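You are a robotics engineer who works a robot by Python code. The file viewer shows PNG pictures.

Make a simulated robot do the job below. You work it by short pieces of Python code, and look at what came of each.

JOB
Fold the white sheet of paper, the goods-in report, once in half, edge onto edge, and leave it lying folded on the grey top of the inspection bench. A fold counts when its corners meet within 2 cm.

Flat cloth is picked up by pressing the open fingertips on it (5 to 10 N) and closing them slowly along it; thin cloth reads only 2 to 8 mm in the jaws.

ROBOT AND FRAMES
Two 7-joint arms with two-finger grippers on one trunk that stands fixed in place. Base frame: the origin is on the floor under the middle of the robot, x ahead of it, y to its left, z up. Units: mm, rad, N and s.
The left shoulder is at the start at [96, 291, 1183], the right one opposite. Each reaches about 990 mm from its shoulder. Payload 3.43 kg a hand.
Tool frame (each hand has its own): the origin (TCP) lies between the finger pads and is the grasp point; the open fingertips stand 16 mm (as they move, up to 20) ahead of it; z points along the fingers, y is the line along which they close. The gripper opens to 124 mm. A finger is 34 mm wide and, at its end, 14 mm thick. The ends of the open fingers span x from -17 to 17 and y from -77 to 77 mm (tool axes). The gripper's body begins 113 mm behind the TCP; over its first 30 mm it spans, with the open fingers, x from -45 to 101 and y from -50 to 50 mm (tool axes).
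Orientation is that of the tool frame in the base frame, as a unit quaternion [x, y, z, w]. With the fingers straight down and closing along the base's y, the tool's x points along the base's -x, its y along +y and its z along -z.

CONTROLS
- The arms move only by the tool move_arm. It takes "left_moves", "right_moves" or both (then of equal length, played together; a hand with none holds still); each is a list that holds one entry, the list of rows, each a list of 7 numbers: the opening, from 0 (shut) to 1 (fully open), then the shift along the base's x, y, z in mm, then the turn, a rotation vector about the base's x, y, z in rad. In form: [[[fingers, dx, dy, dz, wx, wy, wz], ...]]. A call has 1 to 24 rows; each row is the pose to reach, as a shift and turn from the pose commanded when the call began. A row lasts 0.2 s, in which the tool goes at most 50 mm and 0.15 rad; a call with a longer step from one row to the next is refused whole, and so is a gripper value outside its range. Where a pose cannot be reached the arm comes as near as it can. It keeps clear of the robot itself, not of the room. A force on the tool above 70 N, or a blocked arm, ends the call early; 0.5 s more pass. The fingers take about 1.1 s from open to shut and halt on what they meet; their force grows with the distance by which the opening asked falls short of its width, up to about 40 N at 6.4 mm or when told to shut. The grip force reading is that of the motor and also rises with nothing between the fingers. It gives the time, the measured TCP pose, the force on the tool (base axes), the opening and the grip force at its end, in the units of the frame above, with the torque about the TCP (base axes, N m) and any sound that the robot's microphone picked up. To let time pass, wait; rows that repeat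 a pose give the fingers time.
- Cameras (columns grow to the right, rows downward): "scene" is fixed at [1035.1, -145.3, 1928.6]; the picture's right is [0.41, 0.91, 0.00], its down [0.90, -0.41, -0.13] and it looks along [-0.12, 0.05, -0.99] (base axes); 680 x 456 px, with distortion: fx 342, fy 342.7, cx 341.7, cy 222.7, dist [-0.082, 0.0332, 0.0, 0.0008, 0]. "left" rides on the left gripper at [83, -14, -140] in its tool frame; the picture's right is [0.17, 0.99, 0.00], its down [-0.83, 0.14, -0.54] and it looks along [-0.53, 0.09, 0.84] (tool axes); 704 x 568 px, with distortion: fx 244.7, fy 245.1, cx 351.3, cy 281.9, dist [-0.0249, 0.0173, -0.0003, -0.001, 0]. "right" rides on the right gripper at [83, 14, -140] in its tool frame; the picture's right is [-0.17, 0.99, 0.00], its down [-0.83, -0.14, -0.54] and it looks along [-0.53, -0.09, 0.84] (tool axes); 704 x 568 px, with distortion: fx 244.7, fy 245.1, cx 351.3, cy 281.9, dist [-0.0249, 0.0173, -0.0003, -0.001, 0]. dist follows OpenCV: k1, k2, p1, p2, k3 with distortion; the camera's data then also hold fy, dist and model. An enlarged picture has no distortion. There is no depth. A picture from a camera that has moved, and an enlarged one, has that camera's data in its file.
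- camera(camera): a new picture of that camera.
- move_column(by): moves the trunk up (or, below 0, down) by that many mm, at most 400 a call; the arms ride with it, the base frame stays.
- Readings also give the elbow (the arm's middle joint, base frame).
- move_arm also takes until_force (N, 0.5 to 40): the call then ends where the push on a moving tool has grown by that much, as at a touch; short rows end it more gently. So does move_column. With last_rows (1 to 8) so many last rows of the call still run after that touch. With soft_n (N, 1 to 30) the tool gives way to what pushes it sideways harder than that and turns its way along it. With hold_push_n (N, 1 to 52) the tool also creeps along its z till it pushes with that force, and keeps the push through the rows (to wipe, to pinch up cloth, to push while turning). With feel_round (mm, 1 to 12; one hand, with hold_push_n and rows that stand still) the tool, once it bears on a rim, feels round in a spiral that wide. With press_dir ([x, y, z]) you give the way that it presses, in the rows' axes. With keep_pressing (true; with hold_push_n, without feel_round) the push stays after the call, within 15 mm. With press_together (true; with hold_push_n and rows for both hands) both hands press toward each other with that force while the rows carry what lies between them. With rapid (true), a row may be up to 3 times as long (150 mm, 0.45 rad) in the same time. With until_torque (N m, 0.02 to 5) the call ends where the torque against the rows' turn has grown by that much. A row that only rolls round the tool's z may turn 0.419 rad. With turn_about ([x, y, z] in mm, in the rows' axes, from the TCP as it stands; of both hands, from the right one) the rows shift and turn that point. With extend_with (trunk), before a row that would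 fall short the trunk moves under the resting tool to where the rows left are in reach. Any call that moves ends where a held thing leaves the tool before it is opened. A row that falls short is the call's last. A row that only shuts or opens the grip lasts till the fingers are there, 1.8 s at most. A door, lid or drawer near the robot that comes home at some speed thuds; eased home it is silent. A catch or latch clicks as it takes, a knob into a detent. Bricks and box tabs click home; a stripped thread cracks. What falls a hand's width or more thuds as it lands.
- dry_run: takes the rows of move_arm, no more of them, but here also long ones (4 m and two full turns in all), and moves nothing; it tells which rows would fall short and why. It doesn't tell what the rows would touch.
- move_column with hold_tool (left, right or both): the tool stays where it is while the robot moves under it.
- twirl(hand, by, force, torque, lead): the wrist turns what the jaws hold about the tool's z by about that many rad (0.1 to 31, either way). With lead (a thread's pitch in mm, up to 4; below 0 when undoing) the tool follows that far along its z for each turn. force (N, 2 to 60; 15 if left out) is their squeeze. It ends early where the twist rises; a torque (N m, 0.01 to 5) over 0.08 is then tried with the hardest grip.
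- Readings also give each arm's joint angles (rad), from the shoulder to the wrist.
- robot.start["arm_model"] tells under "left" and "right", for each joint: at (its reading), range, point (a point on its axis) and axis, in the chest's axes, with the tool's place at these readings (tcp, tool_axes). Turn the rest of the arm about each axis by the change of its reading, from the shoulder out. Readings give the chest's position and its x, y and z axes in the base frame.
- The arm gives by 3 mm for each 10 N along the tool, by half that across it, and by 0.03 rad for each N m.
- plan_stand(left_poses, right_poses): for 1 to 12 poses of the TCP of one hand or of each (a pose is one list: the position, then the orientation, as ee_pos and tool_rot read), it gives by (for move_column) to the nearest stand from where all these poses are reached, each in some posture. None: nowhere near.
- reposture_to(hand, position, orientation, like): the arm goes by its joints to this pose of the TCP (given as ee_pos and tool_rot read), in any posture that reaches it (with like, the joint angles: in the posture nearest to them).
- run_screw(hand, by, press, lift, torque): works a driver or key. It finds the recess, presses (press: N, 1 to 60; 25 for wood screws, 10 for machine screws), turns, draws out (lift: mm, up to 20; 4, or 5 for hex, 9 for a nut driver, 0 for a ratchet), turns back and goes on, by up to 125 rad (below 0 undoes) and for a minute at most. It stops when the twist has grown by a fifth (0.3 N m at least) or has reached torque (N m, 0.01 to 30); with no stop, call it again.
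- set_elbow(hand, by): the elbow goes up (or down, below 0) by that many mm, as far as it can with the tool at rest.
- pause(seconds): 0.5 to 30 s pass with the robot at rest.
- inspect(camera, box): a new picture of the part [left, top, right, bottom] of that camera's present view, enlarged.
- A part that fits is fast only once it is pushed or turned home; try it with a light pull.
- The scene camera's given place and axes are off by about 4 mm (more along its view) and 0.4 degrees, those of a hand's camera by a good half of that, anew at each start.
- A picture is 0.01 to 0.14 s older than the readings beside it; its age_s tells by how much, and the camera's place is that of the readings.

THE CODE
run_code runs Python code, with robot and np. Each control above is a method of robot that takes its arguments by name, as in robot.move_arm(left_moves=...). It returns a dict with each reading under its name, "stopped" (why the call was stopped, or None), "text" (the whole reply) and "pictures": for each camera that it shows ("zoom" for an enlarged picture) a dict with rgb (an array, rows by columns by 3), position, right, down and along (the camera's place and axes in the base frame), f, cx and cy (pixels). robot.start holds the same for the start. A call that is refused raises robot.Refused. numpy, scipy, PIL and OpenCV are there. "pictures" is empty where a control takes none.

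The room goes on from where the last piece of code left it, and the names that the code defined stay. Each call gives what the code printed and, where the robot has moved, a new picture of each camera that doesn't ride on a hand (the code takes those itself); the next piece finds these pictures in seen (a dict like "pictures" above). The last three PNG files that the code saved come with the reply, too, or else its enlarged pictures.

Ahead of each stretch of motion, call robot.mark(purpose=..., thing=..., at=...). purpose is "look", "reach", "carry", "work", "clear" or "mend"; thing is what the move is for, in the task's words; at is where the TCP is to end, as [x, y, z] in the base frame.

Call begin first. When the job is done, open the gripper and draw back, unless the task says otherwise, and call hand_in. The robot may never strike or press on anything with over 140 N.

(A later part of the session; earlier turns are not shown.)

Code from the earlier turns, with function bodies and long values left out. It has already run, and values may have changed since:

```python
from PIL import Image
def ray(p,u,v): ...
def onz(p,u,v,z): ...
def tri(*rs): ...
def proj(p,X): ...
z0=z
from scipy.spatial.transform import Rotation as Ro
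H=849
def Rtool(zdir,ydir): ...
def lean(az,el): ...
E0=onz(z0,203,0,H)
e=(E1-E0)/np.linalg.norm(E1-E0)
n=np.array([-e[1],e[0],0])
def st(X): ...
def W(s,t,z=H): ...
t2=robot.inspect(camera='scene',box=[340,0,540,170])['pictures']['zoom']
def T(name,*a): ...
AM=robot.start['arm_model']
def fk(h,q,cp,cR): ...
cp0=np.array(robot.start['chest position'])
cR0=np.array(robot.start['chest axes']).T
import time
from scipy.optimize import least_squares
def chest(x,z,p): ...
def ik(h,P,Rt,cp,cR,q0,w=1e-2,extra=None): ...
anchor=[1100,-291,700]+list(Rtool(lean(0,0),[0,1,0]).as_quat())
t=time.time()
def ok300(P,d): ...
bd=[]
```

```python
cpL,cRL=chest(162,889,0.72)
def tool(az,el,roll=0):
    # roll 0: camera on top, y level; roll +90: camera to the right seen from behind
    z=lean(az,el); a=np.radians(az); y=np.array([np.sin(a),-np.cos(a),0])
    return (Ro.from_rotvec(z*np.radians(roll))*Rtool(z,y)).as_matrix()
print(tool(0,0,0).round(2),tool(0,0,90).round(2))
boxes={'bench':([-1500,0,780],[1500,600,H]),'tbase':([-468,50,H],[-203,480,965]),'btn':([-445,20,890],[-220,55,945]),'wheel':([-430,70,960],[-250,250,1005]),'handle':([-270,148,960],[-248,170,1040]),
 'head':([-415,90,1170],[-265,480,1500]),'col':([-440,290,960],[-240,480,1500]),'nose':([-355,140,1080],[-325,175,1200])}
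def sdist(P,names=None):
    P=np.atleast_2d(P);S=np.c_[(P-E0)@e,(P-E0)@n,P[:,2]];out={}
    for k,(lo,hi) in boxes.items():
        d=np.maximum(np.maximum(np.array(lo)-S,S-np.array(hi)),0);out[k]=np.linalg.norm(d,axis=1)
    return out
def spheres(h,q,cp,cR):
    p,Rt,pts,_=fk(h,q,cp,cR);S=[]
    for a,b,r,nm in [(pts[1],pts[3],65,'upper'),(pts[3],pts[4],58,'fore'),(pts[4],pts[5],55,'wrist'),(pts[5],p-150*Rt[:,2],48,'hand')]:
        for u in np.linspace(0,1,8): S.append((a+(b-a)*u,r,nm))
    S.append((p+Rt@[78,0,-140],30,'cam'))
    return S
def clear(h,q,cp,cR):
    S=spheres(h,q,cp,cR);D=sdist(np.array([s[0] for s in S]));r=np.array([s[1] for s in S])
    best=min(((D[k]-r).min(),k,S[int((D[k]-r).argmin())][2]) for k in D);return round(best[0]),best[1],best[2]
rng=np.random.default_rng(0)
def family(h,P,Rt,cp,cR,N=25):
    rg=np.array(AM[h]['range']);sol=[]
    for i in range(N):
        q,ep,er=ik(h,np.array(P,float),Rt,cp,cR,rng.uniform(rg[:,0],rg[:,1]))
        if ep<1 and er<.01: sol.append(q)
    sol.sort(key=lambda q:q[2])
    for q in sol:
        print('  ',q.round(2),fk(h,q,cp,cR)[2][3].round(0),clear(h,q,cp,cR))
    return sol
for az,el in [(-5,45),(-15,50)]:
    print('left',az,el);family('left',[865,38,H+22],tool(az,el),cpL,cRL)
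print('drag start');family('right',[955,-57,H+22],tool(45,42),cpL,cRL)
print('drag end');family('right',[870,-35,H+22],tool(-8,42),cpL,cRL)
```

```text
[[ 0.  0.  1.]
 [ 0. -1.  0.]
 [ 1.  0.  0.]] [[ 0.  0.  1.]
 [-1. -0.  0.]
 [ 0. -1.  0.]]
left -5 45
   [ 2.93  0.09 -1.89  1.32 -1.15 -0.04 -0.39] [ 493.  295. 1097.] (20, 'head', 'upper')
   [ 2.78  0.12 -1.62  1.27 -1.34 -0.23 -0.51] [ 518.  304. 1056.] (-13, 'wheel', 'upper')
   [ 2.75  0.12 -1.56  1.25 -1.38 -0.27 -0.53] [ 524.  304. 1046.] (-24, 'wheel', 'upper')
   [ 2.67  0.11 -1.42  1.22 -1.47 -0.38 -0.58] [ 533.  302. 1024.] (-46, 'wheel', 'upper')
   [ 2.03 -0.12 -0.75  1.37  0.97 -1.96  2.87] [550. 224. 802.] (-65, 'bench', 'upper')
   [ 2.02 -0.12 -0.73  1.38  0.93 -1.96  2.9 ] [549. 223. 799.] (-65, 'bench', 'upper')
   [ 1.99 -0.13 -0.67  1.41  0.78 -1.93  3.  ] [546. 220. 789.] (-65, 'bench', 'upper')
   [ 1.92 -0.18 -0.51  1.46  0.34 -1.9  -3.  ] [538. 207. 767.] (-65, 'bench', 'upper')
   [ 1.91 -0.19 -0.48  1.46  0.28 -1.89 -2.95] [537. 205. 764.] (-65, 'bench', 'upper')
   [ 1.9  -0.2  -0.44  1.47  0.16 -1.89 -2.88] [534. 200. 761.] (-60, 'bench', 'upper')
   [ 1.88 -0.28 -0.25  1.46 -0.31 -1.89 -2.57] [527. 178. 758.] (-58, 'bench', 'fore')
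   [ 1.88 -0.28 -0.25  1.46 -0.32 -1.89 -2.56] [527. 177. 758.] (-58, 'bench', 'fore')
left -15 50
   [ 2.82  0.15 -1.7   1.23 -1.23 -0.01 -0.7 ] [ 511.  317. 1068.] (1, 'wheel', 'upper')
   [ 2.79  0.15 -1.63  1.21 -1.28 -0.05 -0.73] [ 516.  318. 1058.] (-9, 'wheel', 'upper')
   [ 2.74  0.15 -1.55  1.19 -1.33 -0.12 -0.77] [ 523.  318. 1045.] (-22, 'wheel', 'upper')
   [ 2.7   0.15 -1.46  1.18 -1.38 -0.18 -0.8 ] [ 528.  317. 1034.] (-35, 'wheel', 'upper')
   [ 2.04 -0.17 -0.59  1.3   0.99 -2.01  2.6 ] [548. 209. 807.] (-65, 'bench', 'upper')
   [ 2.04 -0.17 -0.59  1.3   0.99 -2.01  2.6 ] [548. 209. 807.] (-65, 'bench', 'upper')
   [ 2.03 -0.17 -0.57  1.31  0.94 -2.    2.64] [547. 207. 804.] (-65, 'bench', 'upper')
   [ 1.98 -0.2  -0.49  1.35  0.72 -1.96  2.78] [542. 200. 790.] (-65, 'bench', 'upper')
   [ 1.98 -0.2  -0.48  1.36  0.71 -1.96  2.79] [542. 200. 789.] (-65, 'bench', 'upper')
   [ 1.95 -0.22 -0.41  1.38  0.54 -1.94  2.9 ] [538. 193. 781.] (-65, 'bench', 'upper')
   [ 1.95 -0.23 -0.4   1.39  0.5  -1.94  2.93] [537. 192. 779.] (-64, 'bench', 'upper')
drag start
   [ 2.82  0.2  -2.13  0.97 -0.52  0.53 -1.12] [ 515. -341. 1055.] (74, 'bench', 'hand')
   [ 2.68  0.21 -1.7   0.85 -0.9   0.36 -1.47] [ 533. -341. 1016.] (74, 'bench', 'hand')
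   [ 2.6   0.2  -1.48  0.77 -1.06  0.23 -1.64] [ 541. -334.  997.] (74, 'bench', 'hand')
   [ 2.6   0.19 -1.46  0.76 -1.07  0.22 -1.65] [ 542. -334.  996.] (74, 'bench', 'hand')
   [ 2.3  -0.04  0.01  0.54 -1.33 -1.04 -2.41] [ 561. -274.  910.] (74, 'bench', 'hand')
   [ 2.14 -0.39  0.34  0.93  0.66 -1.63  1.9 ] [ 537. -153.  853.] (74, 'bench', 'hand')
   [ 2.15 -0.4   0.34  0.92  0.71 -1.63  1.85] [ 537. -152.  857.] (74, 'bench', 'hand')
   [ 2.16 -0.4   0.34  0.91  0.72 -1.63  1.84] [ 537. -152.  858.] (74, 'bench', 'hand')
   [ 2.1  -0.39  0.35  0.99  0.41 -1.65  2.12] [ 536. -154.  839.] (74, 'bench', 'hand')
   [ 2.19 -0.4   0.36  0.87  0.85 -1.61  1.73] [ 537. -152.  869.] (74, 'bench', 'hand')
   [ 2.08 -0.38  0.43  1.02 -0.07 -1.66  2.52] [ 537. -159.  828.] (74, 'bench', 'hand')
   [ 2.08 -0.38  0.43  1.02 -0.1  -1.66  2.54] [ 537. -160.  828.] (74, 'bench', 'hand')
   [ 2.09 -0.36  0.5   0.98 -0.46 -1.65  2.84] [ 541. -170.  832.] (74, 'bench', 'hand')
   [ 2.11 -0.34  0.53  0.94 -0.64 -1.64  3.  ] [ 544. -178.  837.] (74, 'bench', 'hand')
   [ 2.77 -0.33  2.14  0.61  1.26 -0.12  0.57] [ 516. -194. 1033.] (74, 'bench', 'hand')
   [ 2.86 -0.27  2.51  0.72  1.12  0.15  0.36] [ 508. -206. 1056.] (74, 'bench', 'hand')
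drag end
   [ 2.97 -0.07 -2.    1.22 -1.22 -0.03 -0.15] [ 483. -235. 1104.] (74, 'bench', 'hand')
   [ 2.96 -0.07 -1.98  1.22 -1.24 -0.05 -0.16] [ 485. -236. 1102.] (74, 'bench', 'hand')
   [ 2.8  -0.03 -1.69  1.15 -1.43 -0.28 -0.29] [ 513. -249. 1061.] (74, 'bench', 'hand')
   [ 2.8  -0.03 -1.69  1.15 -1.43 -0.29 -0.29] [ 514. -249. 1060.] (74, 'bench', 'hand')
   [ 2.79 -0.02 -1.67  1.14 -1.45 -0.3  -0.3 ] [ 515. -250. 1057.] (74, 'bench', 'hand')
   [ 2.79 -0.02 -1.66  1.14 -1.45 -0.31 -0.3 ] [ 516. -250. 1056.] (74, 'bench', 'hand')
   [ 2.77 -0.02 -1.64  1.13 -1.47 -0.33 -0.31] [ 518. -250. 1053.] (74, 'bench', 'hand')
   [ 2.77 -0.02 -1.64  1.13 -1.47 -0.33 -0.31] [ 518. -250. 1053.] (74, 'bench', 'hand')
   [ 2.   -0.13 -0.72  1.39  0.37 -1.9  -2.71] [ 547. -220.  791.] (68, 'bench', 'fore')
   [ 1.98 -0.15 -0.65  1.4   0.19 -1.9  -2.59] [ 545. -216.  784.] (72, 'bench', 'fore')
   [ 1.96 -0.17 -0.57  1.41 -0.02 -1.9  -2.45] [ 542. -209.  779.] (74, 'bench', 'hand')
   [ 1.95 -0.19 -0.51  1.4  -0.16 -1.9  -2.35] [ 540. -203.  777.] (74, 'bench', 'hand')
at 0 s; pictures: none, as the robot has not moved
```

```python
def sdist(P):
    P=np.atleast_2d(P);S=np.c_[(P-E0)@e,(P-E0)@n,P[:,2]];out={}
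    for k,(lo,hi) in boxes.items():
        if k=='wheel':
            out[k]=np.hypot(np.maximum(np.hypot(S[:,0]+340,S[:,1]-158)-90,0),np.maximum(S[:,2]-1000,0));continue
        d=np.maximum(np.maximum(np.array(lo)-S,S-np.array(hi)),0);out[k]=np.linalg.norm(d,axis=1)
    return out
def stand(by): u=-by/300; return chest(77.5+u*84.5,1193.6-u*304,0.594+u*0.126)
def sweep(h,P,Rt,cp,cR,q0,vals=np.arange(-2.5,-0.7,0.2),j=2,pr=True):
    out=[]
    for v in vals:
        q=np.array(q0,float);q[j]=v
        q,ep,er=ik(h,np.array(P,float),Rt,cp,cR,q,extra=lambda q,pts:[300*(q[j]-v)])
        if ep<1.5 and er<.01:
            out.append(q)
            if pr: print('  ',q.round(2),st(fk(h,q,cp,cR)[2][3]).round(0),clear(h,q,cp,cR))
    return out
for by in (-100,-150,-200):
  for az,el in [(-5,45),(-20,45),(-20,60)]:
    print('left',by,az,el);sweep('left',[865,38,H+22],tool(az,el),*stand(by),[2.8,.1,-1.8,1.2,-1.2,0,-.4])
```

```text
left -100 -5 45
   [ 2.72 -0.13 -2.5   1.3  -0.59 -0.06 -0.1 ] [-417.  -10. 1243.] (35, 'head', 'upper')
   [ 2.63 -0.04 -2.3   1.28 -0.74 -0.14 -0.26] [-428.   22. 1219.] (5, 'head', 'upper')
   [ 2.54  0.03 -2.1   1.25 -0.86 -0.25 -0.4 ] [-437.   46. 1191.] (-16, 'head', 'upper')
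   [ 2.44  0.09 -1.9   1.22 -0.97 -0.36 -0.53] [-443.   64. 1159.] (-25, 'head', 'upper')
   [ 2.34  0.12 -1.7   1.2  -1.06 -0.49 -0.66] [-447.   75. 1126.] (-9, 'head', 'upper')
   [ 2.23  0.13 -1.5   1.17 -1.13 -0.62 -0.79] [-448.   80. 1092.] (15, 'nose', 'fore')
   [ 2.13  0.13 -1.3   1.16 -1.18 -0.76 -0.91] [-449.   80. 1059.] (8, 'wheel', 'upper')
   [ 2.03  0.11 -1.1   1.15 -1.21 -0.91 -1.05] [-447.   74. 1025.] (-17, 'wheel', 'fore')
   [ 1.92  0.07 -0.9   1.15 -1.21 -1.06 -1.2 ] [-445.   63.  992.] (-38, 'tbase', 'upper')
left -100 -20 45
   [ 2.71  0.   -2.5   1.36 -0.38 -0.04 -0.4 ] [-449.   30. 1244.] (-7, 'head', 'fore')
   [ 2.63  0.09 -2.3   1.34 -0.53 -0.1  -0.55] [-462.   58. 1218.] (-24, 'head', 'fore')
   [ 2.53  0.16 -2.1   1.32 -0.67 -0.17 -0.69] [-472.   80. 1188.] (-41, 'head', 'fore')
   [ 2.43  0.21 -1.9   1.3  -0.78 -0.26 -0.83] [-479.   96. 1156.] (-30, 'head', 'fore')
   [ 2.33  0.24 -1.7   1.28 -0.89 -0.35 -0.96] [-483.  105. 1122.] (-8, 'nose', 'fore')
   [ 2.22  0.25 -1.5   1.26 -0.97 -0.46 -1.08] [-484.  109. 1087.] (-13, 'nose', 'fore')
   [ 2.11  0.24 -1.3   1.24 -1.04 -0.57 -1.2 ] [-483.  107. 1053.] (-16, 'nose', 'fore')
   [ 2.01  0.21 -1.1   1.22 -1.1  -0.7  -1.32] [-479.  100. 1020.] (-17, 'wheel', 'fore')
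   [ 1.91  0.17 -0.9   1.21 -1.14 -0.83 -1.46] [-474.   87.  988.] (-42, 'wheel', 'fore')
left -100 -20 60
   [ 2.67 -0.09 -2.5   1.07 -0.52  0.4  -0.46] [-420.    6. 1228.] (0, 'head', 'fore')
   [ 2.6  -0.04 -2.3   1.02 -0.71  0.32 -0.64] [-425.   24. 1209.] (-9, 'head', 'fore')
   [ 2.53  0.   -2.1   0.97 -0.88  0.22 -0.8 ] [-428.   38. 1187.] (-17, 'head', 'fore')
   [ 2.45  0.03 -1.9   0.91 -1.02  0.1  -0.94] [-428.   47. 1164.] (-23, 'head', 'fore')
   [ 2.38  0.04 -1.7   0.86 -1.13 -0.04 -1.07] [-427.   52. 1142.] (-26, 'head', 'fore')
   [ 2.3   0.04 -1.5   0.81 -1.21 -0.19 -1.19] [-425.   54. 1120.] (-24, 'head', 'fore')
   [ 2.24  0.03 -1.3   0.77 -1.27 -0.35 -1.29] [-422.   53. 1100.] (-17, 'head', 'fore')
   [ 2.17  0.01 -1.1   0.74 -1.32 -0.53 -1.39] [-419.   51. 1082.] (-7, 'head', 'fore')
   [ 2.11 -0.01 -0.9   0.72 -1.35 -0.7  -1.49] [-416.   47. 1063.] (3, 'head', 'fore')
left -150 -5 45
   [ 2.86 -0.12 -2.5   1.37 -0.59  0.01 -0.06] [-424.  -14. 1232.] (40, 'head', 'upper')
   [ 2.77 -0.03 -2.3   1.34 -0.76 -0.08 -0.21] [-433.   20. 1209.] (7, 'head', 'upper')
   [ 2.67  0.04 -2.1   1.31 -0.91 -0.18 -0.34] [-439.   48. 1180.] (-17, 'head', 'upper')
   [ 2.57  0.09 -1.9   1.28 -1.03 -0.3  -0.47] [-443.   68. 1148.] (-23, 'head', 'upper')
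   [ 2.46  0.12 -1.7   1.25 -1.14 -0.43 -0.58] [-444.   82. 1114.] (-1, 'head', 'upper')
   [ 2.35  0.13 -1.5   1.22 -1.23 -0.56 -0.69] [-442.   89. 1079.] (9, 'nose', 'fore')
   [ 2.25  0.13 -1.3   1.2  -1.3  -0.71 -0.79] [-439.   90. 1045.] (-11, 'wheel', 'upper')
   [ 2.15  0.1  -1.1   1.18 -1.37 -0.86 -0.89] [-433.   85. 1012.] (-34, 'wheel', 'upper')
   [ 2.05  0.06 -0.9   1.16 -1.41 -1.02 -1.01] [-426.   74.  981.] (-50, 'wheel', 'fore')
left -150 -20 45
   [ 2.85  0.01 -2.5   1.42 -0.39  0.01 -0.35] [-455.   26. 1232.] (-3, 'head', 'fore')
   [ 2.76  0.1  -2.3   1.41 -0.56 -0.05 -0.5 ] [-467.   58. 1207.] (-23, 'head', 'fore')
   [ 2.66  0.17 -2.1   1.38 -0.71 -0.12 -0.63] [-475.   83. 1176.] (-37, 'head', 'fore')
   [ 2.56  0.22 -1.9   1.36 -0.84 -0.21 -0.76] [-480.  102. 1143.] (-21, 'head', 'fore')
   [ 2.45  0.25 -1.7   1.34 -0.96 -0.3  -0.87] [-481.  113. 1108.] (-11, 'nose', 'fore')
   [ 2.34  0.26 -1.5   1.31 -1.06 -0.41 -0.98] [-479.  119. 1073.] (-18, 'nose', 'fore')
   [ 2.23  0.25 -1.3   1.29 -1.15 -0.53 -1.09] [-475.  119. 1038.] (-20, 'nose', 'fore')
   [ 2.12  0.22 -1.1   1.26 -1.23 -0.66 -1.19] [-468.  113. 1005.] (-36, 'wheel', 'fore')
   [ 2.03  0.17 -0.9   1.24 -1.3  -0.8  -1.3 ] [-459.  102.  973.] (-57, 'tbase', 'upper')
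left -150 -20 60
   [ 2.8  -0.08 -2.5   1.13 -0.52  0.45 -0.42] [-426.    5. 1215.] (1, 'head', 'fore')
   [ 2.73 -0.02 -2.3   1.09 -0.73  0.37 -0.6 ] [-430.   27. 1196.] (-8, 'head', 'fore')
   [ 2.65  0.02 -2.1   1.03 -0.91  0.27 -0.75] [-431.   43. 1173.] (-16, 'head', 'upper')
   [ 2.57  0.04 -1.9   0.98 -1.06  0.15 -0.89] [-430.   55. 1149.] (-21, 'head', 'upper')
   [ 2.49  0.06 -1.7   0.92 -1.18  0.01 -1.01] [-427.   62. 1125.] (-21, 'head', 'fore')
   [ 2.41  0.05 -1.5   0.87 -1.28 -0.15 -1.12] [-422.   65. 1102.] (-18, 'head', 'fore')
   [ 2.34  0.04 -1.3   0.82 -1.36 -0.31 -1.21] [-418.   64. 1081.] (-10, 'head', 'fore')
   [ 2.27  0.02 -1.1   0.78 -1.42 -0.49 -1.3 ] [-412.   62. 1062.] (0, 'head', 'fore')
   [ 2.21 -0.01 -0.9   0.74 -1.47 -0.67 -1.38] [-407.   57. 1044.] (-11, 'wheel', 'upper')
left -200 -5 45
   [ 2.9  -0.03 -2.3   1.39 -0.77 -0.   -0.17] [-440.   16. 1194.] (13, 'head', 'upper')
   [ 2.8   0.05 -2.1   1.35 -0.94 -0.1  -0.3 ] [-443.   46. 1166.] (-13, 'head', 'upper')
   [ 2.69  0.1  -1.9   1.32 -1.08 -0.22 -0.42] [-444.   69. 1134.] (-14, 'head', 'upper')
   [ 2.58  0.13 -1.7   1.29 -1.2  -0.35 -0.52] [-442.   85. 1100.] (10, 'head', 'upper')
   [ 2.47  0.13 -1.5   1.25 -1.31 -0.49 -0.62] [-437.   94. 1066.] (6, 'wheel', 'upper')
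   [ 2.37  0.12 -1.3   1.22 -1.4  -0.64 -0.7 ] [-430.   96. 1032.] (-27, 'wheel', 'upper')
left -200 -20 45
   [ 2.89  0.11 -2.3   1.45 -0.58  0.02 -0.45] [-474.   54. 1192.] (-19, 'head', 'fore')
   [ 2.79  0.18 -2.1   1.42 -0.75 -0.05 -0.58] [-479.   82. 1162.] (-27, 'head', 'fore')
   [ 2.68  0.23 -1.9   1.4  -0.89 -0.14 -0.7 ] [-481.  103. 1129.] (-10, 'head', 'fore')
   [ 2.57  0.25 -1.7   1.37 -1.02 -0.24 -0.81] [-479.  117. 1094.] (-11, 'nose', 'fore')
   [ 2.46  0.26 -1.5   1.34 -1.14 -0.35 -0.9 ] [-474.  125. 1059.] (-20, 'nose', 'fore')
   [ 2.35  0.25 -1.3   1.31 -1.24 -0.47 -1.  ] [-467.  127. 1025.] (-21, 'wheel', 'fore')
   [ 2.24  0.21 -1.1   1.28 -1.34 -0.61 -1.08] [-457.  122.  991.] (-50, 'wheel', 'fore')
   [ 2.15  0.16 -0.9   1.25 -1.43 -0.75 -1.17] [-444.  113.  960.] (-65, 'tbase', 'upper')
left -200 -20 60
   [ 2.92 -0.08 -2.5   1.17 -0.52  0.52 -0.4 ] [-432.    2. 1197.] (5, 'head', 'fore')
   [ 2.85 -0.02 -2.3   1.12 -0.75  0.44 -0.57] [-434.   25. 1178.] (-3, 'head', 'fore')
   [ 2.77  0.02 -2.1   1.07 -0.94  0.34 -0.73] [-434.   44. 1156.] (-13, 'head', 'upper')
   [ 2.68  0.05 -1.9   1.01 -1.11  0.21 -0.86] [-430.   57. 1132.] (-14, 'head', 'fore')
   [ 2.6   0.06 -1.7   0.95 -1.24  0.07 -0.98] [-425.   65. 1108.] (-14, 'head', 'fore')
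   [ 2.52  0.06 -1.5   0.89 -1.35 -0.09 -1.08] [-419.   69. 1085.] (-10, 'head', 'fore')
   [ 2.45  0.04 -1.3   0.84 -1.43 -0.26 -1.16] [-412.   70. 1064.] (-3, 'head', 'fore')
at 0 s; pictures: none, as the robot has not moved
```

```python
print(st(onz(t2,397,335,960)),st(onz(t2,543,388,960)),st(onz(t2,380,308,960)))
boxes['nose']=([-355,143,1090],[-325,173,1200])
for by in (-150,-200,-250):
  for s_,t_ in [(0,135),(50,135),(50,100),(90,100)]:
    for az,el in [(-5,40),(10,40),(10,30)]:
        cp,cR=stand(by)
        o=sweep('left',W(s_,t_,H+22),tool(az,el),cp,cR,[2.8,.1,-1.8,1.2,-1.2,0,-.4],vals=np.arange(-2.5,-0.8,0.25),pr=False)
        print(by,s_,t_,az,el,[(round(q[2],1),clear('left',q,cp,cR)[0]) for q in o])
```

```text
[-281.3  330.7  960. ] [-280.3  509.4  960. ] [-305.8  301.7  960. ]
-150 0 135 -5 40 [(np.float64(-2.5), 39), (np.float64(-2.2), 0), (np.float64(-2.0), -25), (np.float64(-1.8), -1), (np.float64(-1.5), 11), (np.float64(-1.3), -27), (np.float64(-1.0), -55)]
-150 0 135 10 40 [(np.float64(-2.5), 70), (np.float64(-2.2), 45), (np.float64(-2.0), 14), (np.float64(-1.8), 15), (np.float64(-1.5), 17), (np.float64(-1.3), -16)]
-150 0 135 10 30 [(np.float64(-2.5), 49), (np.float64(-2.2), 44), (np.float64(-2.0), 14), (np.float64(-1.8), 25), (np.float64(-1.5), -8), (np.float64(-1.3), -33), (np.float64(-1.0), -65)]
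-150 50 135 -5 40 [(np.float64(-2.5), 59), (np.float64(-2.2), 23), (np.float64(-2.0), 2), (np.float64(-1.8), 13), (np.float64(-1.5), 7), (np.float64(-1.3), -27), (np.float64(-1.0), -48)]
-150 50 135 10 40 [(np.float64(-2.5), 70), (np.float64(-2.2), 70), (np.float64(-2.0), 62), (np.float64(-1.8), 61), (np.float64(-1.5), 34), (np.float64(-1.3), 9), (np.float64(-1.0), -13)]
-150 50 135 10 30 [(np.float64(-2.5), 49), (np.float64(-2.2), 49), (np.float64(-2.0), 49), (np.float64(-1.8), 39), (np.float64(-1.5), 3), (np.float64(-1.3), -26), (np.float64(-1.0), -65)]
-150 50 100 -5 40 [(np.float64(-2.5), 70), (np.float64(-2.2), 40), (np.float64(-2.0), 12), (np.float64(-1.8), 16), (np.float64(-1.5), 11), (np.float64(-1.3), -23), (np.float64(-1.0), -48)]
-150 50 100 10 40 [(np.float64(-2.2), 70), (np.float64(-2.0), 70), (np.float64(-1.8), 70), (np.float64(-1.5), 45), (np.float64(-1.3), 21), (np.float64(-1.0), -3)]
-150 50 100 10 30 [(np.float64(-2.2), 49), (np.float64(-2.0), 49), (np.float64(-1.8), 49), (np.float64(-1.5), 16), (np.float64(-1.3), -13)]
-150 90 100 -5 40 [(np.float64(-2.5), 70), (np.float64(-2.2), 65), (np.float64(-2.0), 50), (np.float64(-1.8), 51), (np.float64(-1.5), 24), (np.float64(-1.3), -2), (np.float64(-1.0), -23)]
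-150 90 100 10 40 [(np.float64(-1.7), 70), (np.float64(-1.5), 70), (np.float64(-1.3), 60), (np.float64(-1.0), 19)]
-150 90 100 10 30 [(np.float64(-2.0), 49), (np.float64(-1.8), 49), (np.float64(-1.5), 44), (np.float64(-1.3), 1), (np.float64(-1.0), 11)]
-200 0 135 -5 40 [(np.float64(-2.2), 7), (np.float64(-2.0), -18), (np.float64(-1.8), 8), (np.float64(-1.5), -3), (np.float64(-1.3), -44)]
-200 0 135 10 40 [(np.float64(-2.5), 70), (np.float64(-2.2), 48), (np.float64(-2.0), 18), (np.float64(-1.8), 23), (np.float64(-1.5), 2)]
-200 0 135 10 30 [(np.float64(-2.5), 49), (np.float64(-2.2), 49), (np.float64(-2.0), 18), (np.float64(-1.8), 27)]
-200 50 135 -5 40 [(np.float64(-2.5), 64), (np.float64(-2.2), 24), (np.float64(-2.0), 7), (np.float64(-1.8), 23), (np.float64(-1.5), -9), (np.float64(-1.3), -44), (np.float64(-1.0), -57)]
-200 50 135 10 40 [(np.float64(-2.5), 70), (np.float64(-2.2), 70), (np.float64(-2.0), 64), (np.float64(-1.8), 47), (np.float64(-1.5), 19), (np.float64(-1.3), -2), (np.float64(-1.0), -20)]
-200 50 135 10 30 [(np.float64(-2.5), 49), (np.float64(-2.2), 49), (np.float64(-2.0), 49), (np.float64(-1.8), 26), (np.float64(-1.5), -10), (np.float64(-1.3), -34), (np.float64(-1.0), -65)]
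-200 50 100 -5 40 [(np.float64(-2.5), 70), (np.float64(-2.2), 44), (np.float64(-2.0), 16), (np.float64(-1.8), 23), (np.float64(-1.5), -3), (np.float64(-1.3), -38), (np.float64(-1.0), -57)]
-200 50 100 10 40 [(np.float64(-2.2), 70), (np.float64(-2.0), 70), (np.float64(-1.8), 60), (np.float64(-1.5), 32), (np.float64(-1.3), 12), (np.float64(-1.0), -10)]
-200 50 100 10 30 [(np.float64(-2.2), 49), (np.float64(-2.0), 49), (np.float64(-1.8), 41), (np.float64(-1.5), 6), (np.float64(-1.3), -18), (np.float64(-1.0), -60)]
-200 90 100 -5 40 [(np.float64(-2.5), 70), (np.float64(-2.2), 67), (np.float64(-2.0), 52), (np.float64(-1.8), 40), (np.float64(-1.5), 8), (np.float64(-1.3), -15), (np.float64(-1.0), -35)]
-200 90 100 10 40 [(np.float64(-2.0), 70), (np.float64(-1.8), 70), (np.float64(-1.5), 70), (np.float64(-1.3), 46), (np.float64(-1.0), 13)]
-200 90 100 10 30 [(np.float64(-2.0), 49), (np.float64(-1.8), 49), (np.float64(-1.5), 32), (np.float64(-1.3), -6), (np.float64(-1.0), -47)]
-250 0 135 -5 40 [(np.float64(-2.0), -5), (np.float64(-1.8), 20), (np.float64(-1.5), -16)]
-250 0 135 10 40 [(np.float64(-2.0), 28), (np.float64(-1.8), 33)]
-250 0 135 10 30 [(np.float64(-2.2), 48), (np.float64(-2.0), 28), (np.float64(-1.8), 17)]
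-250 50 135 -5 40 [(np.float64(-2.2), 32), (np.float64(-2.0), 19), (np.float64(-1.8), 18), (np.float64(-1.5), -23), (np.float64(-1.3), -54), (np.float64(-1.0), -65)]
-250 50 135 10 40 [(np.float64(-2.2), 70), (np.float64(-2.0), 67), (np.float64(-1.8), 35), (np.float64(-1.5), 9), (np.float64(-1.3), -8)]
-250 50 135 10 30 [(np.float64(-2.2), 49), (np.float64(-2.0), 49), (np.float64(-1.8), 16), (np.float64(-1.5), -18), (np.float64(-1.3), -42), (np.float64(-1.0), -65)]
-250 50 100 -5 40 [(np.float64(-2.2), 51), (np.float64(-2.0), 26), (np.float64(-1.8), 28), (np.float64(-1.5), -15), (np.float64(-1.3), -47)]
-250 50 100 10 40 [(np.float64(-2.2), 70), (np.float64(-2.0), 70), (np.float64(-1.8), 50), (np.float64(-1.5), 23)]
-250 50 100 10 30 [(np.float64(-2.2), 49), (np.float64(-2.0), 49), (np.float64(-1.8), 32)]
-250 90 100 -5 40 [(np.float64(-2.2), 70), (np.float64(-2.0), 61), (np.float64(-1.8), 27), (np.float64(-1.5), -3), (np.float64(-1.3), -21), (np.float64(-1.0), -40)]
-250 90 100 10 40 [(np.float64(-2.0), 70), (np.float64(-1.8), 70), (np.float64(-1.5), 56), (np.float64(-1.3), 36), (np.float64(-1.0), 11)]
-250 90 100 10 30 [(np.float64(-2.0), 49), (np.float64(-1.8), 49), (np.float64(-1.5), 19), (np.float64(-1.3), -13), (np.float64(-1.0), -42)]
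at 0 s; pictures: none, as the robot has not moved
```

```python
cp,cR=stand(-200)
V=np.arange(-2.5,-0.7,0.3)
print('left ready 0');sweep('left',[620,70,1050],tool(0,45,-90),*stand(0),[2.8,.1,-1.8,1.6,-1.2,0,1.2],V)
print('left ready');sweep('left',[620,70,1050],tool(0,45,-90),cp,cR,[2.8,.1,-1.8,1.6,-1.2,0,1.2],V)
print('left pin');sweep('left',W(50,125,H+22),tool(8,45,-90),cp,cR,[2.8,.1,-1.8,1.2,-1.2,0,1.2],V)
print('drag start');sweep('right',[950,-55,H+22],tool(48,46,180),cp,cR,[2.8,.2,-1.8,1.,-1.,0,2],V)
print('drag end');sweep('right',[915,-65,H+22],tool(-5,46,180),cp,cR,[2.8,.0,-1.8,1.,-1.,0,2.8],V)
print('grip');sweep('right',W(270,-30,H),tool(25,3,90),cp,cR,[2.8,.0,-1.8,1.,-1.,0,1],V)
print('mid');sweep('right',W(180,0,H+110),tool(25,10,0),cp,cR,[2.8,.0,-1.8,1.,-1.,0,0],V)
print('end');sweep('right',W(30,60,H+15),tool(25,20,-90),cp,cR,[2.8,.0,-1.8,1.,-1.,0,-2],V)
print('crease far');sweep('right',W(210,175,H+18),tool(15,30,-90),cp,cR,[2.8,.0,-1.8,1.,-1.,0,-2],V)
```

```text
left ready 0
   [ 2.79  0.15 -1.9   2.06 -1.33 -0.31  1.9 ] [-522.   19. 1399.] (63, 'head', 'upper')
left ready
left pin
   [ 2.85 -0.36 -2.5   1.   -0.83  0.27  1.64] [-363.  -79. 1158.] (80, 'bench', 'hand')
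   [ 2.74 -0.28 -2.2   0.91 -1.06  0.06  1.4 ] [-363.  -45. 1132.] (75, 'head', 'upper')
   [ 2.62 -0.23 -1.9   0.82 -1.22 -0.18  1.2 ] [-361.  -22. 1103.] (66, 'head', 'upper')
   [ 2.51 -0.2  -1.6   0.76 -1.32 -0.46  1.03] [-359.   -8. 1074.] (42, 'wheel', 'upper')
   [ 2.4  -0.19 -1.3   0.72 -1.37 -0.74  0.88] [-356.    0. 1044.] (17, 'wheel', 'upper')
   [ 2.29 -0.2  -1.    0.71 -1.38 -1.04  0.72] [-354.    4. 1012.] (1, 'wheel', 'upper')
drag start
   [ 2.69  0.08 -2.5   0.86 -0.11  0.63  2.26] [ -14. -350. 1119.] (40, 'bench', 'cam')
   [ 2.62  0.12 -2.2   0.81 -0.45  0.59  1.95] [  -2. -353. 1099.] (40, 'bench', 'cam')
   [ 2.53  0.13 -1.9   0.7  -0.75  0.5   1.65] [ 1.000e+00 -3.450e+02  1.075e+03] (40, 'bench', 'cam')
   [ 2.45  0.09 -1.6   0.55 -0.99  0.35  1.36] [  -8. -329. 1056.] (40, 'bench', 'cam')
   [ 2.41  0.   -1.3   0.31 -1.14  0.17  1.08] [ -30. -307. 1050.] (40, 'bench', 'cam')
   [ 2.4  -0.04 -1.    0.17 -1.19 -0.06  0.86] [ -38. -301. 1052.] (40, 'bench', 'cam')
drag end
   [ 2.75 -0.08 -2.2   1.05 -0.97  0.03  2.86] [ -72. -314. 1146.] (39, 'bench', 'cam')
   [ 2.63 -0.02 -1.9   0.98 -1.15 -0.18  2.67] [ -46. -315. 1111.] (39, 'bench', 'cam')
   [ 2.5   0.01 -1.6   0.92 -1.27 -0.42  2.5 ] [ -32. -313. 1075.] (39, 'bench', 'cam')
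   [ 2.38  0.01 -1.3   0.88 -1.35 -0.67  2.35] [ -25. -309. 1039.] (39, 'bench', 'cam')
   [ 2.27 -0.01 -1.    0.85 -1.39 -0.94  2.2 ] [ -26. -303. 1003.] (39, 'bench', 'cam')
grip
   [ 2.53  0.69 -2.5   1.48  0.57 -0.32  0.31] [ 102. -545. 1040.] (123, 'bench', 'hand')
   [ 2.39  0.79 -2.2   1.49  0.43 -0.25  0.16] [ 110. -573. 1000.] (123, 'bench', 'hand')
   [ 2.22  0.85 -1.9   1.5   0.3  -0.21  0.02] [ 110. -591.  960.] (123, 'bench', 'hand')
   [ 2.04  0.87 -1.6   1.51  0.17 -0.19 -0.11] [ 107. -602.  922.] (123, 'bench', 'hand')
   [ 1.86  0.86 -1.3   1.51  0.04 -0.18 -0.24] [  99. -605.  882.] (123, 'bench', 'hand')
   [ 1.69  0.81 -1.    1.51 -0.1  -0.19 -0.38] [  86. -601.  842.] (123, 'bench', 'hand')
mid
   [ 2.91  0.6  -2.5   1.74  0.15 -0.43 -0.99] [  63. -545. 1158.] (146, 'bench', 'hand')
   [ 2.74  0.73 -2.2   1.74 -0.01 -0.42 -1.14] [  88. -568. 1106.] (146, 'bench', 'hand')
   [ 2.55  0.8  -1.9   1.74 -0.15 -0.43 -1.28] [ 103. -579. 1056.] (146, 'bench', 'hand')
   [ 2.35  0.83 -1.6   1.74 -0.27 -0.45 -1.4 ] [ 110. -581. 1008.] (146, 'bench', 'hand')
   [ 2.15  0.81 -1.3   1.73 -0.39 -0.47 -1.52] [ 110. -576.  960.] (146, 'bench', 'hand')
   [ 1.96  0.76 -1.    1.72 -0.51 -0.51 -1.65] [ 104. -564.  911.] (146, 'bench', 'hand')
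end
   [ 2.9   0.21 -2.5   1.85 -0.1  -0.66 -2.14] [  -6. -416. 1188.] (43, 'bench', 'cam')
   [ 2.72  0.39 -2.2   1.85 -0.27 -0.69 -2.36] [  48. -447. 1126.] (43, 'bench', 'cam')
   [ 2.51  0.5  -1.9   1.84 -0.4  -0.73 -2.55] [  79. -465. 1059.] (43, 'bench', 'cam')
   [ 2.29  0.55 -1.6   1.84 -0.52 -0.77 -2.73] [  90. -473.  992.] (43, 'bench', 'cam')
   [ 2.07  0.54 -1.3   1.83 -0.62 -0.83 -2.9 ] [  87. -473.  925.] (43, 'bench', 'cam')
crease far
   [ 2.61 -0.   -2.5   0.84 -0.28  0.05 -2.12] [ -29. -322. 1090.] (45, 'bench', 'hand')
   [ 2.53  0.07 -2.2   0.81 -0.43 -0.03 -2.39] [  -9. -332. 1068.] (45, 'bench', 'hand')
   [ 2.44  0.12 -1.9   0.78 -0.55 -0.13 -2.65] [   4. -337. 1042.] (45, 'bench', 'hand')
   [ 2.34  0.14 -1.6   0.75 -0.63 -0.26 -2.9 ] [  11. -340. 1014.] (45, 'bench', 'hand')
at 0 s; pictures: none, as the robot has not moved
```

```python
def hand_spheres(h,q,cp,cR,op=0):
    S=spheres(h,q,cp,cR);p,Rt,_,_=fk(h,q,cp,cR)
    for sg in (1,-1):
        for u in np.linspace(0,1,5):
            S.append((p+Rt@[0,sg*((op/2+7)*(1-u)+32*u),8-u*120],12+8*u,'finger'))
    S.append((p+Rt@[0,0,-135],55,'body'))
    return S
def mutual(ql,qr,cp,cR,opl=0,opr=0):
    A=hand_spheres('left',ql,cp,cR,opl);B=hand_spheres('right',qr,cp,cR,opr)
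    return min((round(np.linalg.norm(a[0]-b[0])-a[1]-b[1]),a[2],b[2]) for a in A for b in B)
for by in (-150,-190):
  cp,cR=stand(by)
  qr=sweep('right',[915,-65,H+22],tool(-3,46,180),cp,cR,[2.8,.0,-1.8,1.,-1.,0,2.8],[-1.9],pr=False)[0]
  for P,az,el in [([650,80,1030],-10,30),([650,80,1030],0,30),([660,90,1040],-15,40),([640,70,1000],-20,35),([680,100,1060],-10,30),([700,110,1060],-5,30),([620,60,1030],-25,35),([600,40,1000],-30,40)]:
    o=sweep('left',P,tool(az,el,-90),cp,cR,[2.8,.1,-1.8,1.6,-1.2,0,1.2],np.arange(-2.4,-1.1,.2),pr=False)
    print(by,P,az,el,[(float(round(q[2],1)),clear('left',q,cp,cR)[0]) for q in o], mutual(o[0],qr,cp,cR,0,100) if o else '')
```

```text
-150 [650, 80, 1030] -10 30 [] 
-150 [650, 80, 1030] 0 30 [] 
-150 [660, 90, 1040] -15 40 [(-1.6, 28)] (94, 'finger', 'wrist')
-150 [640, 70, 1000] -20 35 [(-1.6, 57)] (95, 'finger', 'wrist')
-150 [680, 100, 1060] -10 30 [(-1.6, 27)] (95, 'finger', 'wrist')
-150 [700, 110, 1060] -5 30 [] 
-150 [620, 60, 1030] -25 35 [(-1.6, 63), (-1.4, 63)] (90, 'finger', 'wrist')
-150 [600, 40, 1000] -30 40 [(-1.6, 72), (-1.4, 55)] (101, 'finger', 'wrist')
-190 [650, 80, 1030] -10 30 [] 
-190 [650, 80, 1030] 0 30 [] 
-190 [660, 90, 1040] -15 40 [] 
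-190 [640, 70, 1000] -20 35 [(-1.6, 60)] (95, 'finger', 'wrist')
-190 [680, 100, 1060] -10 30 [] 
-190 [700, 110, 1060] -5 30 [] 
-190 [620, 60, 1030] -25 35 [(-1.4, 63)] (88, 'finger', 'wrist')
-190 [600, 40, 1000] -30 40 [(-1.4, 65)] (100, 'finger', 'wrist')
at 0 s; pictures: none, as the robot has not moved
```

```python
from scipy.spatial.transform import Slerp
state=dict(robot.start)
def upd(r):
    for k,v in r.items():
        if k not in('pictures','text','stopped'): state[k]=v
    return r
def pose(h): return np.array(state[h+'_ee_pos'],float),Ro.from_quat(state[h+'_tool_rot']).as_matrix()
def chest_now(): return np.array(state['chest position'],float),np.array(state['chest axes'],float).T
def ease(u,k=0.5): return (1-k)*u+k*(3*u*u-2*u**3)
def path(way,N,k=0.5):
    # way: list of (P,R,opening); smooth curve through them, timed by the row limits
    from scipy.interpolate import PchipInterpolator
    from scipy.spatial.transform import RotationSpline
    Ps=np.array([w[0] for w in way],float);Rs=Ro.from_matrix(np.array([w[1] for w in way]));Os=np.array([w[2] for w in way],float)
    d=[max(np.linalg.norm(Ps[i+1]-Ps[i])/50,(Rs[i+1]*Rs[i].inv()).magnitude()/0.15,1e-3) for i in range(len(way)-1)]
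    tt=np.r_[0,np.cumsum(d)];tt/=tt[-1]
    u=np.clip(ease(np.arange(1,N+1)/N,k),0,1)
    P=PchipInterpolator(tt,Ps)(u);Rr=Slerp(tt,Rs)(u).as_matrix();O=np.interp(u,tt,Os)
    return list(zip(P,Rr,O))
def rows(h,pl,ref=None):
    P0,R0=ref if ref is not None else pose(h)
    out=[[float(np.clip(o,0,1))]+[float(x) for x in (np.array(P)-P0)]+[float(x) for x in Ro.from_matrix(R@R0.T).as_rotvec()] for P,R,o in pl]
    return [out]
def steps(h,pl):
    P,R=pose(h);a=b=0
    for Q,S,_ in pl:
        a=max(a,np.linalg.norm(Q-P));b=max(b,Ro.from_matrix(S@R.T).magnitude());P,R=Q,S
    return round(a,1),round(b,3)
def sim(h,pl,q=None,c=None,pr=True):
    cp,cR=c if c else chest_now(); q=np.array(state[h+'_joint angles']) if q is None else q;qs=[]
    for i,(P,R,o) in enumerate(pl):
        q,ep,er=ik(h,P,R,cp,cR,q,w=1.0);qs.append(q)
        if pr and (i%3==2 or i==len(pl)-1 or ep>2): print(i,q.round(2),round(ep,1),round(er,3),st(fk(h,q,cp,cR)[2][3]).round(0),clear(h,q,cp,cR))
    return qs
def here(h,o=None): P,R=pose(h);return (P,R,state[h+'_opening']/124 if o is None else o)
def show(r):
    print('stopped:',r['stopped']);print(r['text'])
plL=path([here('left'),([615,55,1025],tool(-25,36,-90),0)],18)
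plR=path([here('right'),([820,-185,960],tool(50,45,180),0.8)],18)
print(steps('left',plL),steps('right',plR))
ql=sim('left',plL);qr=sim('right',plR)
print(robot.dry_run(left_moves=rows('left',plL),right_moves=rows('right',plR))['text'])
for by in (-50,-100,-150,-180):
    print(by);ql=sim('left',[plL[-1]],ql[-1],stand(by));qr=sim('right',[plR[-1]],qr[-1],stand(by))
```

```text
(np.float64(9.9), 0.149) (np.float64(23.0), 0.08)
2 [ 2.85  0.34 -1.89  1.76 -1.42  0.48  2.71] 0.0 0.0 [-588.   54. 1409.] (40, 'head', 'hand')
5 [ 2.86  0.29 -1.89  1.89 -1.35  0.29  2.57] 0.0 0.0 [-576.   41. 1417.] (65, 'head', 'fore')
8 [ 2.87  0.26 -1.92  2.05 -1.28  0.02  2.37] 0.0 0.0 [-567.   33. 1420.] (80, 'head', 'fore')
11 [ 2.84  0.26 -1.95  2.17 -1.19 -0.28  2.1 ] 0.0 0.0 [-563.   38. 1411.] (81, 'head', 'fore')
14 [ 2.78  0.31 -1.99  2.24 -1.06 -0.53  1.72] 0.0 0.0 [-569.   61. 1387.] (73, 'head', 'fore')
17 [ 2.7   0.4  -2.01  2.25 -0.89 -0.67  1.32] 0.0 0.0 [-586.   88. 1358.] (63, 'head', 'fore')
2 [ 2.91  0.68 -2.05  1.83 -1.36  0.5   2.57] 0.0 0.0 [  13. -618. 1388.] (435, 'bench', 'hand')
5 [ 2.84  0.68 -2.05  1.8  -1.21  0.37  2.44] 0.0 0.0 [  24. -610. 1368.] (397, 'bench', 'hand')
8 [ 2.74  0.68 -2.05  1.72 -1.01  0.26  2.25] 0.0 0.0 [  36. -598. 1341.] (349, 'bench', 'hand')
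11 [ 2.62  0.67 -2.06  1.61 -0.8   0.21  2.02] 0.0 0.0 [  47. -581. 1309.] (298, 'bench', 'hand')
14 [ 2.5   0.63 -2.06  1.47 -0.6   0.24  1.82] 0.0 0.0 [  53. -559. 1277.] (251, 'bench', 'hand')
17 [ 2.42  0.59 -2.06  1.33 -0.46  0.3   1.68] 0.0 0.0 [  53. -537. 1252.] (217, 'bench', 'hand')
every row is in reach
-50
0 [ 2.84  0.41 -1.95  2.28 -0.96 -0.54  1.41] 0.0 0.0 [-596.   82. 1345.] (70, 'head', 'cam')
0 [ 2.53  0.62 -2.04  1.4  -0.53  0.31  1.71] 0.0 0.0 [  60. -544. 1229.] (217, 'bench', 'hand')
-100
0 [ 2.97  0.43 -1.87  2.29 -1.01 -0.4   1.45] 0.0 0.0 [-611.   78. 1324.] (70, 'head', 'cam')
0 [ 2.64  0.64 -2.02  1.44 -0.6   0.34  1.75] 0.0 0.0 [  64. -549. 1205.] (217, 'bench', 'hand')
-150
0 [ 2.97  0.47 -1.66  2.27 -1.19 -0.27  1.45] 0.0 0.0 [-613.   95. 1268.] (70, 'head', 'cam')
0 [ 2.75  0.65 -1.99  1.47 -0.67  0.38  1.78] 0.0 0.0 [  67. -551. 1179.] (217, 'bench', 'hand')
-180
0 [ 2.97  0.48 -1.53  2.25 -1.28 -0.2   1.44] 0.0 0.0 [-610.  103. 1236.] (70, 'head', 'cam')
0 [ 2.81  0.65 -1.98  1.47 -0.72  0.41  1.8 ] 0.0 0.0 [  67. -551. 1163.] (217, 'bench', 'hand')
at 0 s; pictures: scene
```

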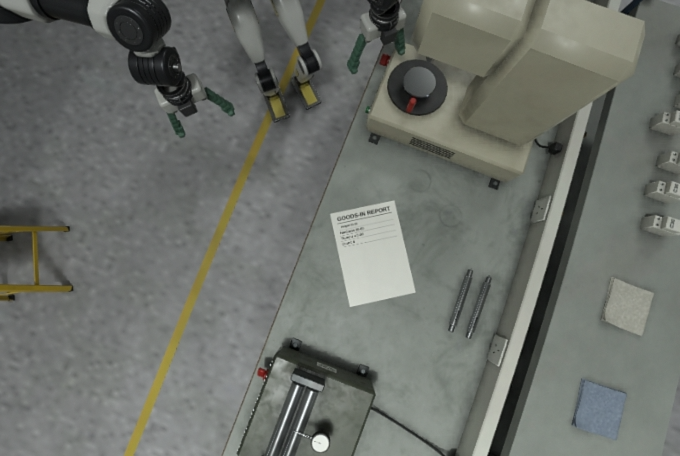

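```python
plL=path([here('left'),([615,55,1025],tool(-25,36,-90),0)],19)
plR=path([here('right'),([820,-185,960],tool(50,45,180),0.8)],19)
robot.mark(purpose='reach',thing='white sheet of paper',at=[820,-185,960])
r=upd(robot.move_arm(left_moves=rows('left',plL),right_moves=rows('right',plR)));show(r)
def cam(h,fn=None):
    p=robot.camera(camera=h)['pictures'][h];Image.fromarray(p['rgb']).save((fn or h)+'.png');return p
def zoom(h,box,fn='zoom'):
    p=robot.inspect(camera=h,box=[int(b) for b in box])['pictures']['zoom'];Image.fromarray(p['rgb']).save(fn+'.png');return p
L1=cam('left');R1=cam('right')
```

```text
stopped: None
time_s: 4.5
left_ee_pos: [615.6, 55.3, 1025.7]
left_tool_rot: [0.751, 0.48, 0.241, 0.384]
left_force: [-0.5, 0.0, -0.3]
left_torque: [0.0, 0.01, 0.0]
left_opening: 0.1
left_gripper_force: 34.1
left_joint angles: [2.634, 0.429, -1.908, 2.25, -0.979, -0.67, 1.307]
left_elbow: [424.9, 422.0, 1334.8]
right_ee_pos: [819.9, -186.3, 960.5]
right_tool_rot: [-0.389, 0.837, 0.16, 0.349]
right_force: [-0.7, 0.3, 1.2]
right_torque: [0.01, 0.0, -0.04]
right_opening: 98.6
right_gripper_force: 0.1
right_joint angles: [2.372, 0.614, -1.948, 1.333, -0.546, 0.264, 1.618]
right_elbow: [421.6, -488.3, 1236.0]
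left joints allow a turn about the tool's z of: [4.363, -1.745]
right joints allow a turn about the tool's z of: [1.92, -4.887]
trunk travel left (down, up): [-335.0, 256.0]
chest position: [80.1, 0.2, 1190.7]
chest axes: [[0.8275, 0.0001, -0.5615], [0.0, 1.0, 0.0001], [0.5615, 0.0, 0.8275]]
at 5 s; pictures: scene, left.png, right.png
```

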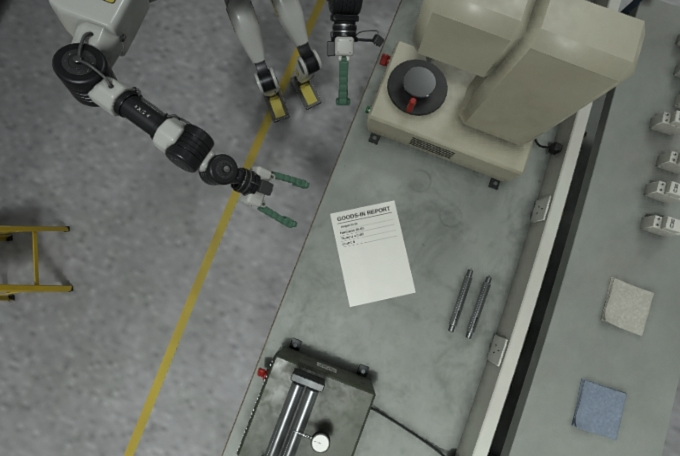

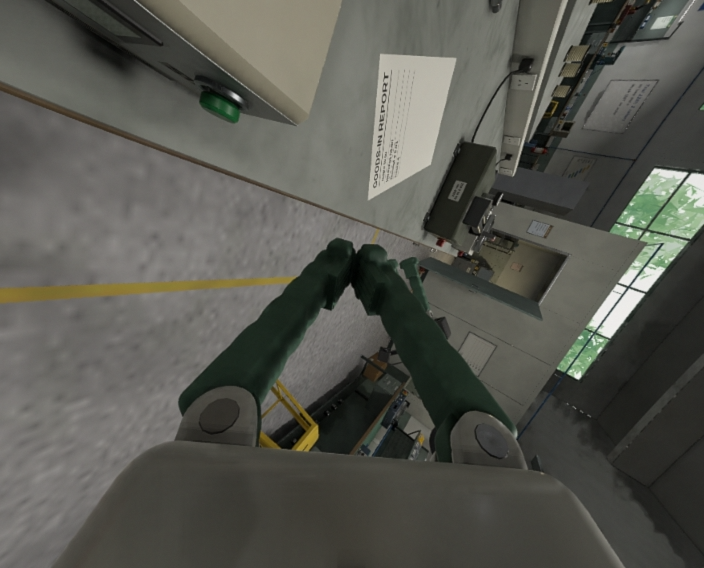

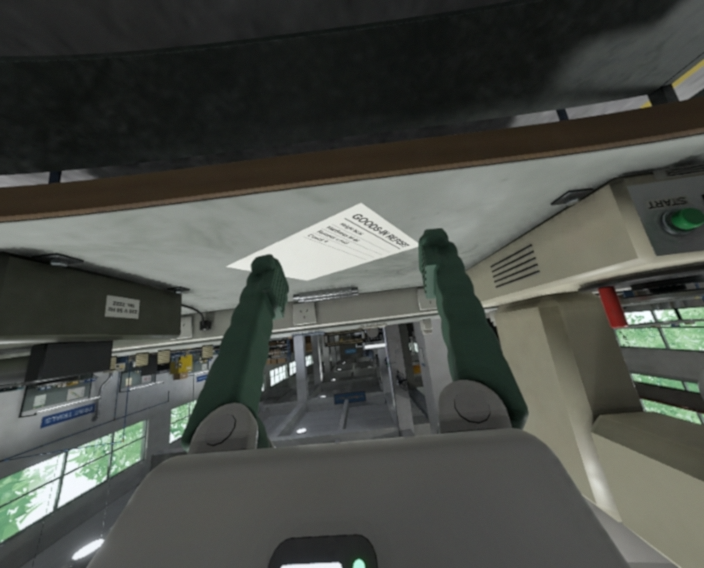

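```python
a1=zoom('left',[330,40,500,220],'a1');a2=zoom('right',[210,150,440,300],'a2');a3=zoom('right',[480,250,704,568],'a3')
```

```text
at 5 s; pictures: a1.png, a2.png, a3.png
```

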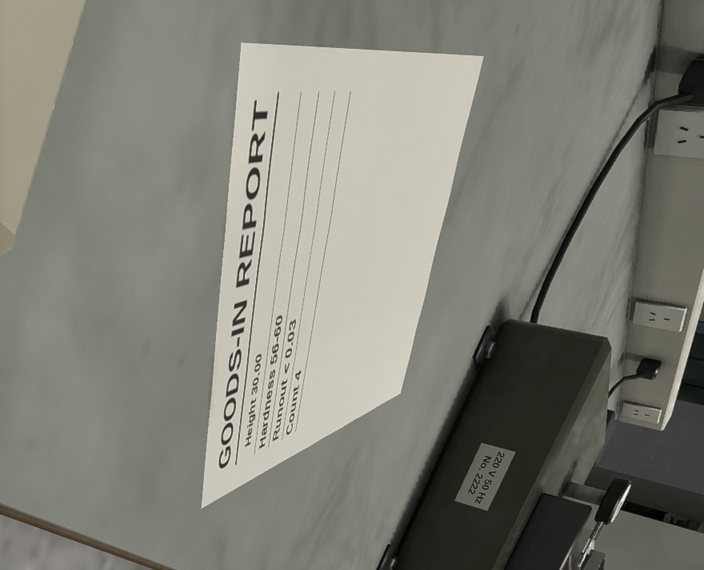

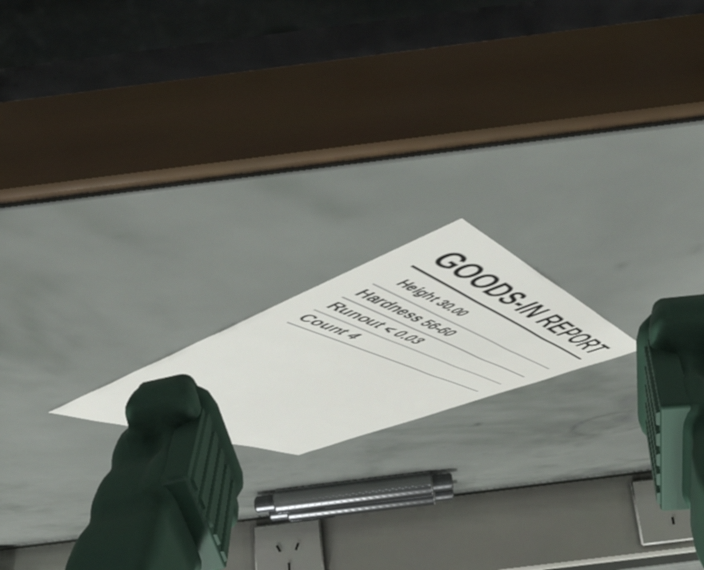

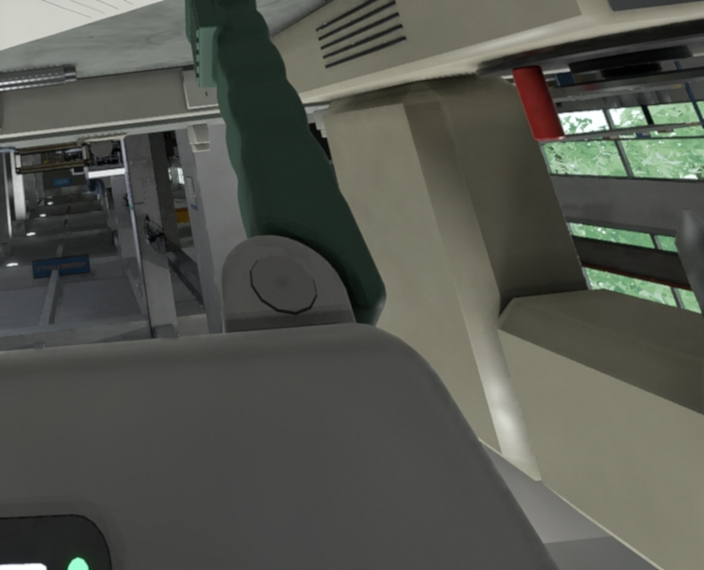

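```python
T('TL',ray(a1,201.5,508),ray(a2,462,218.5),ray(z0,203.5,102))
T('TL hands',ray(a1,201.5,508),ray(a2,462,218.5))
T('TR',ray(a1,241,42.5),ray(z0,396,62.5))
T('BR',ray(a1,483.5,56),ray(a2,299,455),ray(z0,461.5,338.5))
T('BL',ray(a1,401,393),ray(a2,48,412),ray(z0,262.5,381.5))
T('head low back',ray(a3,499,328),ray(t2,452,210))
for hh in (849,851):
  print('edge',st(onz(a2,0,207,hh)),st(onz(a2,703,120,hh)),st(onz(a2,0,189,hh-3)),st(onz(a1,0,503,hh)),st(onz(a1,180,569,hh)))
robot.mark(purpose='reach',thing='white sheet of paper',at=[820,-185,960])
r=upd(robot.move_column(by=-170,hold_tool='both'));show(r)
for h in('left','right'): print(h,st(state[h+'_elbow']),clear(h,state[h+'_joint angles'],*chest_now()))
```

```text
TL [ 871.5 -107.   852.9] [103.4  45.1 852.9] [4.  0.9 4.3]
TL hands [ 874.1 -104.2  851.6] [103.2  48.9 851.6] [0.1 0.1]
TR [915.6  97.7 851.5] [-10.7 220.7 851.5] [3.6 3.6]
BR [1203.7   35.6  852.8] [236.5 381.2 852.8] [3.3 2.  4.4]
BL [1159.2 -168.3  853.3] [349.7 205.8 853.3] [3.2 3.3 5.4]
head low back [ 781.4  329.9 1212.8] [-270.   289.2 1212.8] [0.9 0.9]
edge [257.   11.6 849. ] [ 23.8  10.7 849. ] [254.    6.5 846. ] [-64.5   9.  849. ] [109.9  10.1 849. ]
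edge [255.2   8.7 851. ] [ 25.1   7.8 851. ] [252.2   3.7 848. ] [-66.7   9.1 851. ] [106.3  10.1 851. ]
stopped: None
time_s: 7.7
left_ee_pos: [615.7, 55.6, 1026.9]
left_tool_rot: [0.751, 0.48, 0.241, 0.384]
left_force: [-0.9, 0.4, -0.1]
left_torque: [0.01, 0.02, -0.01]
left_opening: 0.1
left_gripper_force: 34.2
left_joint angles: [2.958, 0.48, -1.494, 2.238, -1.319, -0.244, 1.419]
left_elbow: [416.0, 440.5, 1228.3]
right_ee_pos: [820.0, -185.8, 960.4]
right_tool_rot: [-0.391, 0.837, 0.16, 0.348]
right_force: [-0.3, 0.4, -0.1]
right_torque: [0.01, 0.0, 0.03]
right_opening: 98.6
right_gripper_force: 0.0
right_joint angles: [2.789, 0.66, -1.861, 1.433, -0.799, 0.374, 1.723]
right_elbow: [425.9, -501.3, 1153.0]
trunk travel left (down, up): [-165.0, 426.0]
chest position: [122.1, -0.3, 1025.0]
chest axes: [[0.7407, 0.0, -0.6719], [0.0, 1.0, 0.0], [0.6719, 0.0, 0.7407]]
left [-606.   108.  1228.3] (69, 'head', 'cam')
right [  68.9 -548.9 1153. ] (217, 'bench', 'hand')
at 8 s; pictures: scene
```

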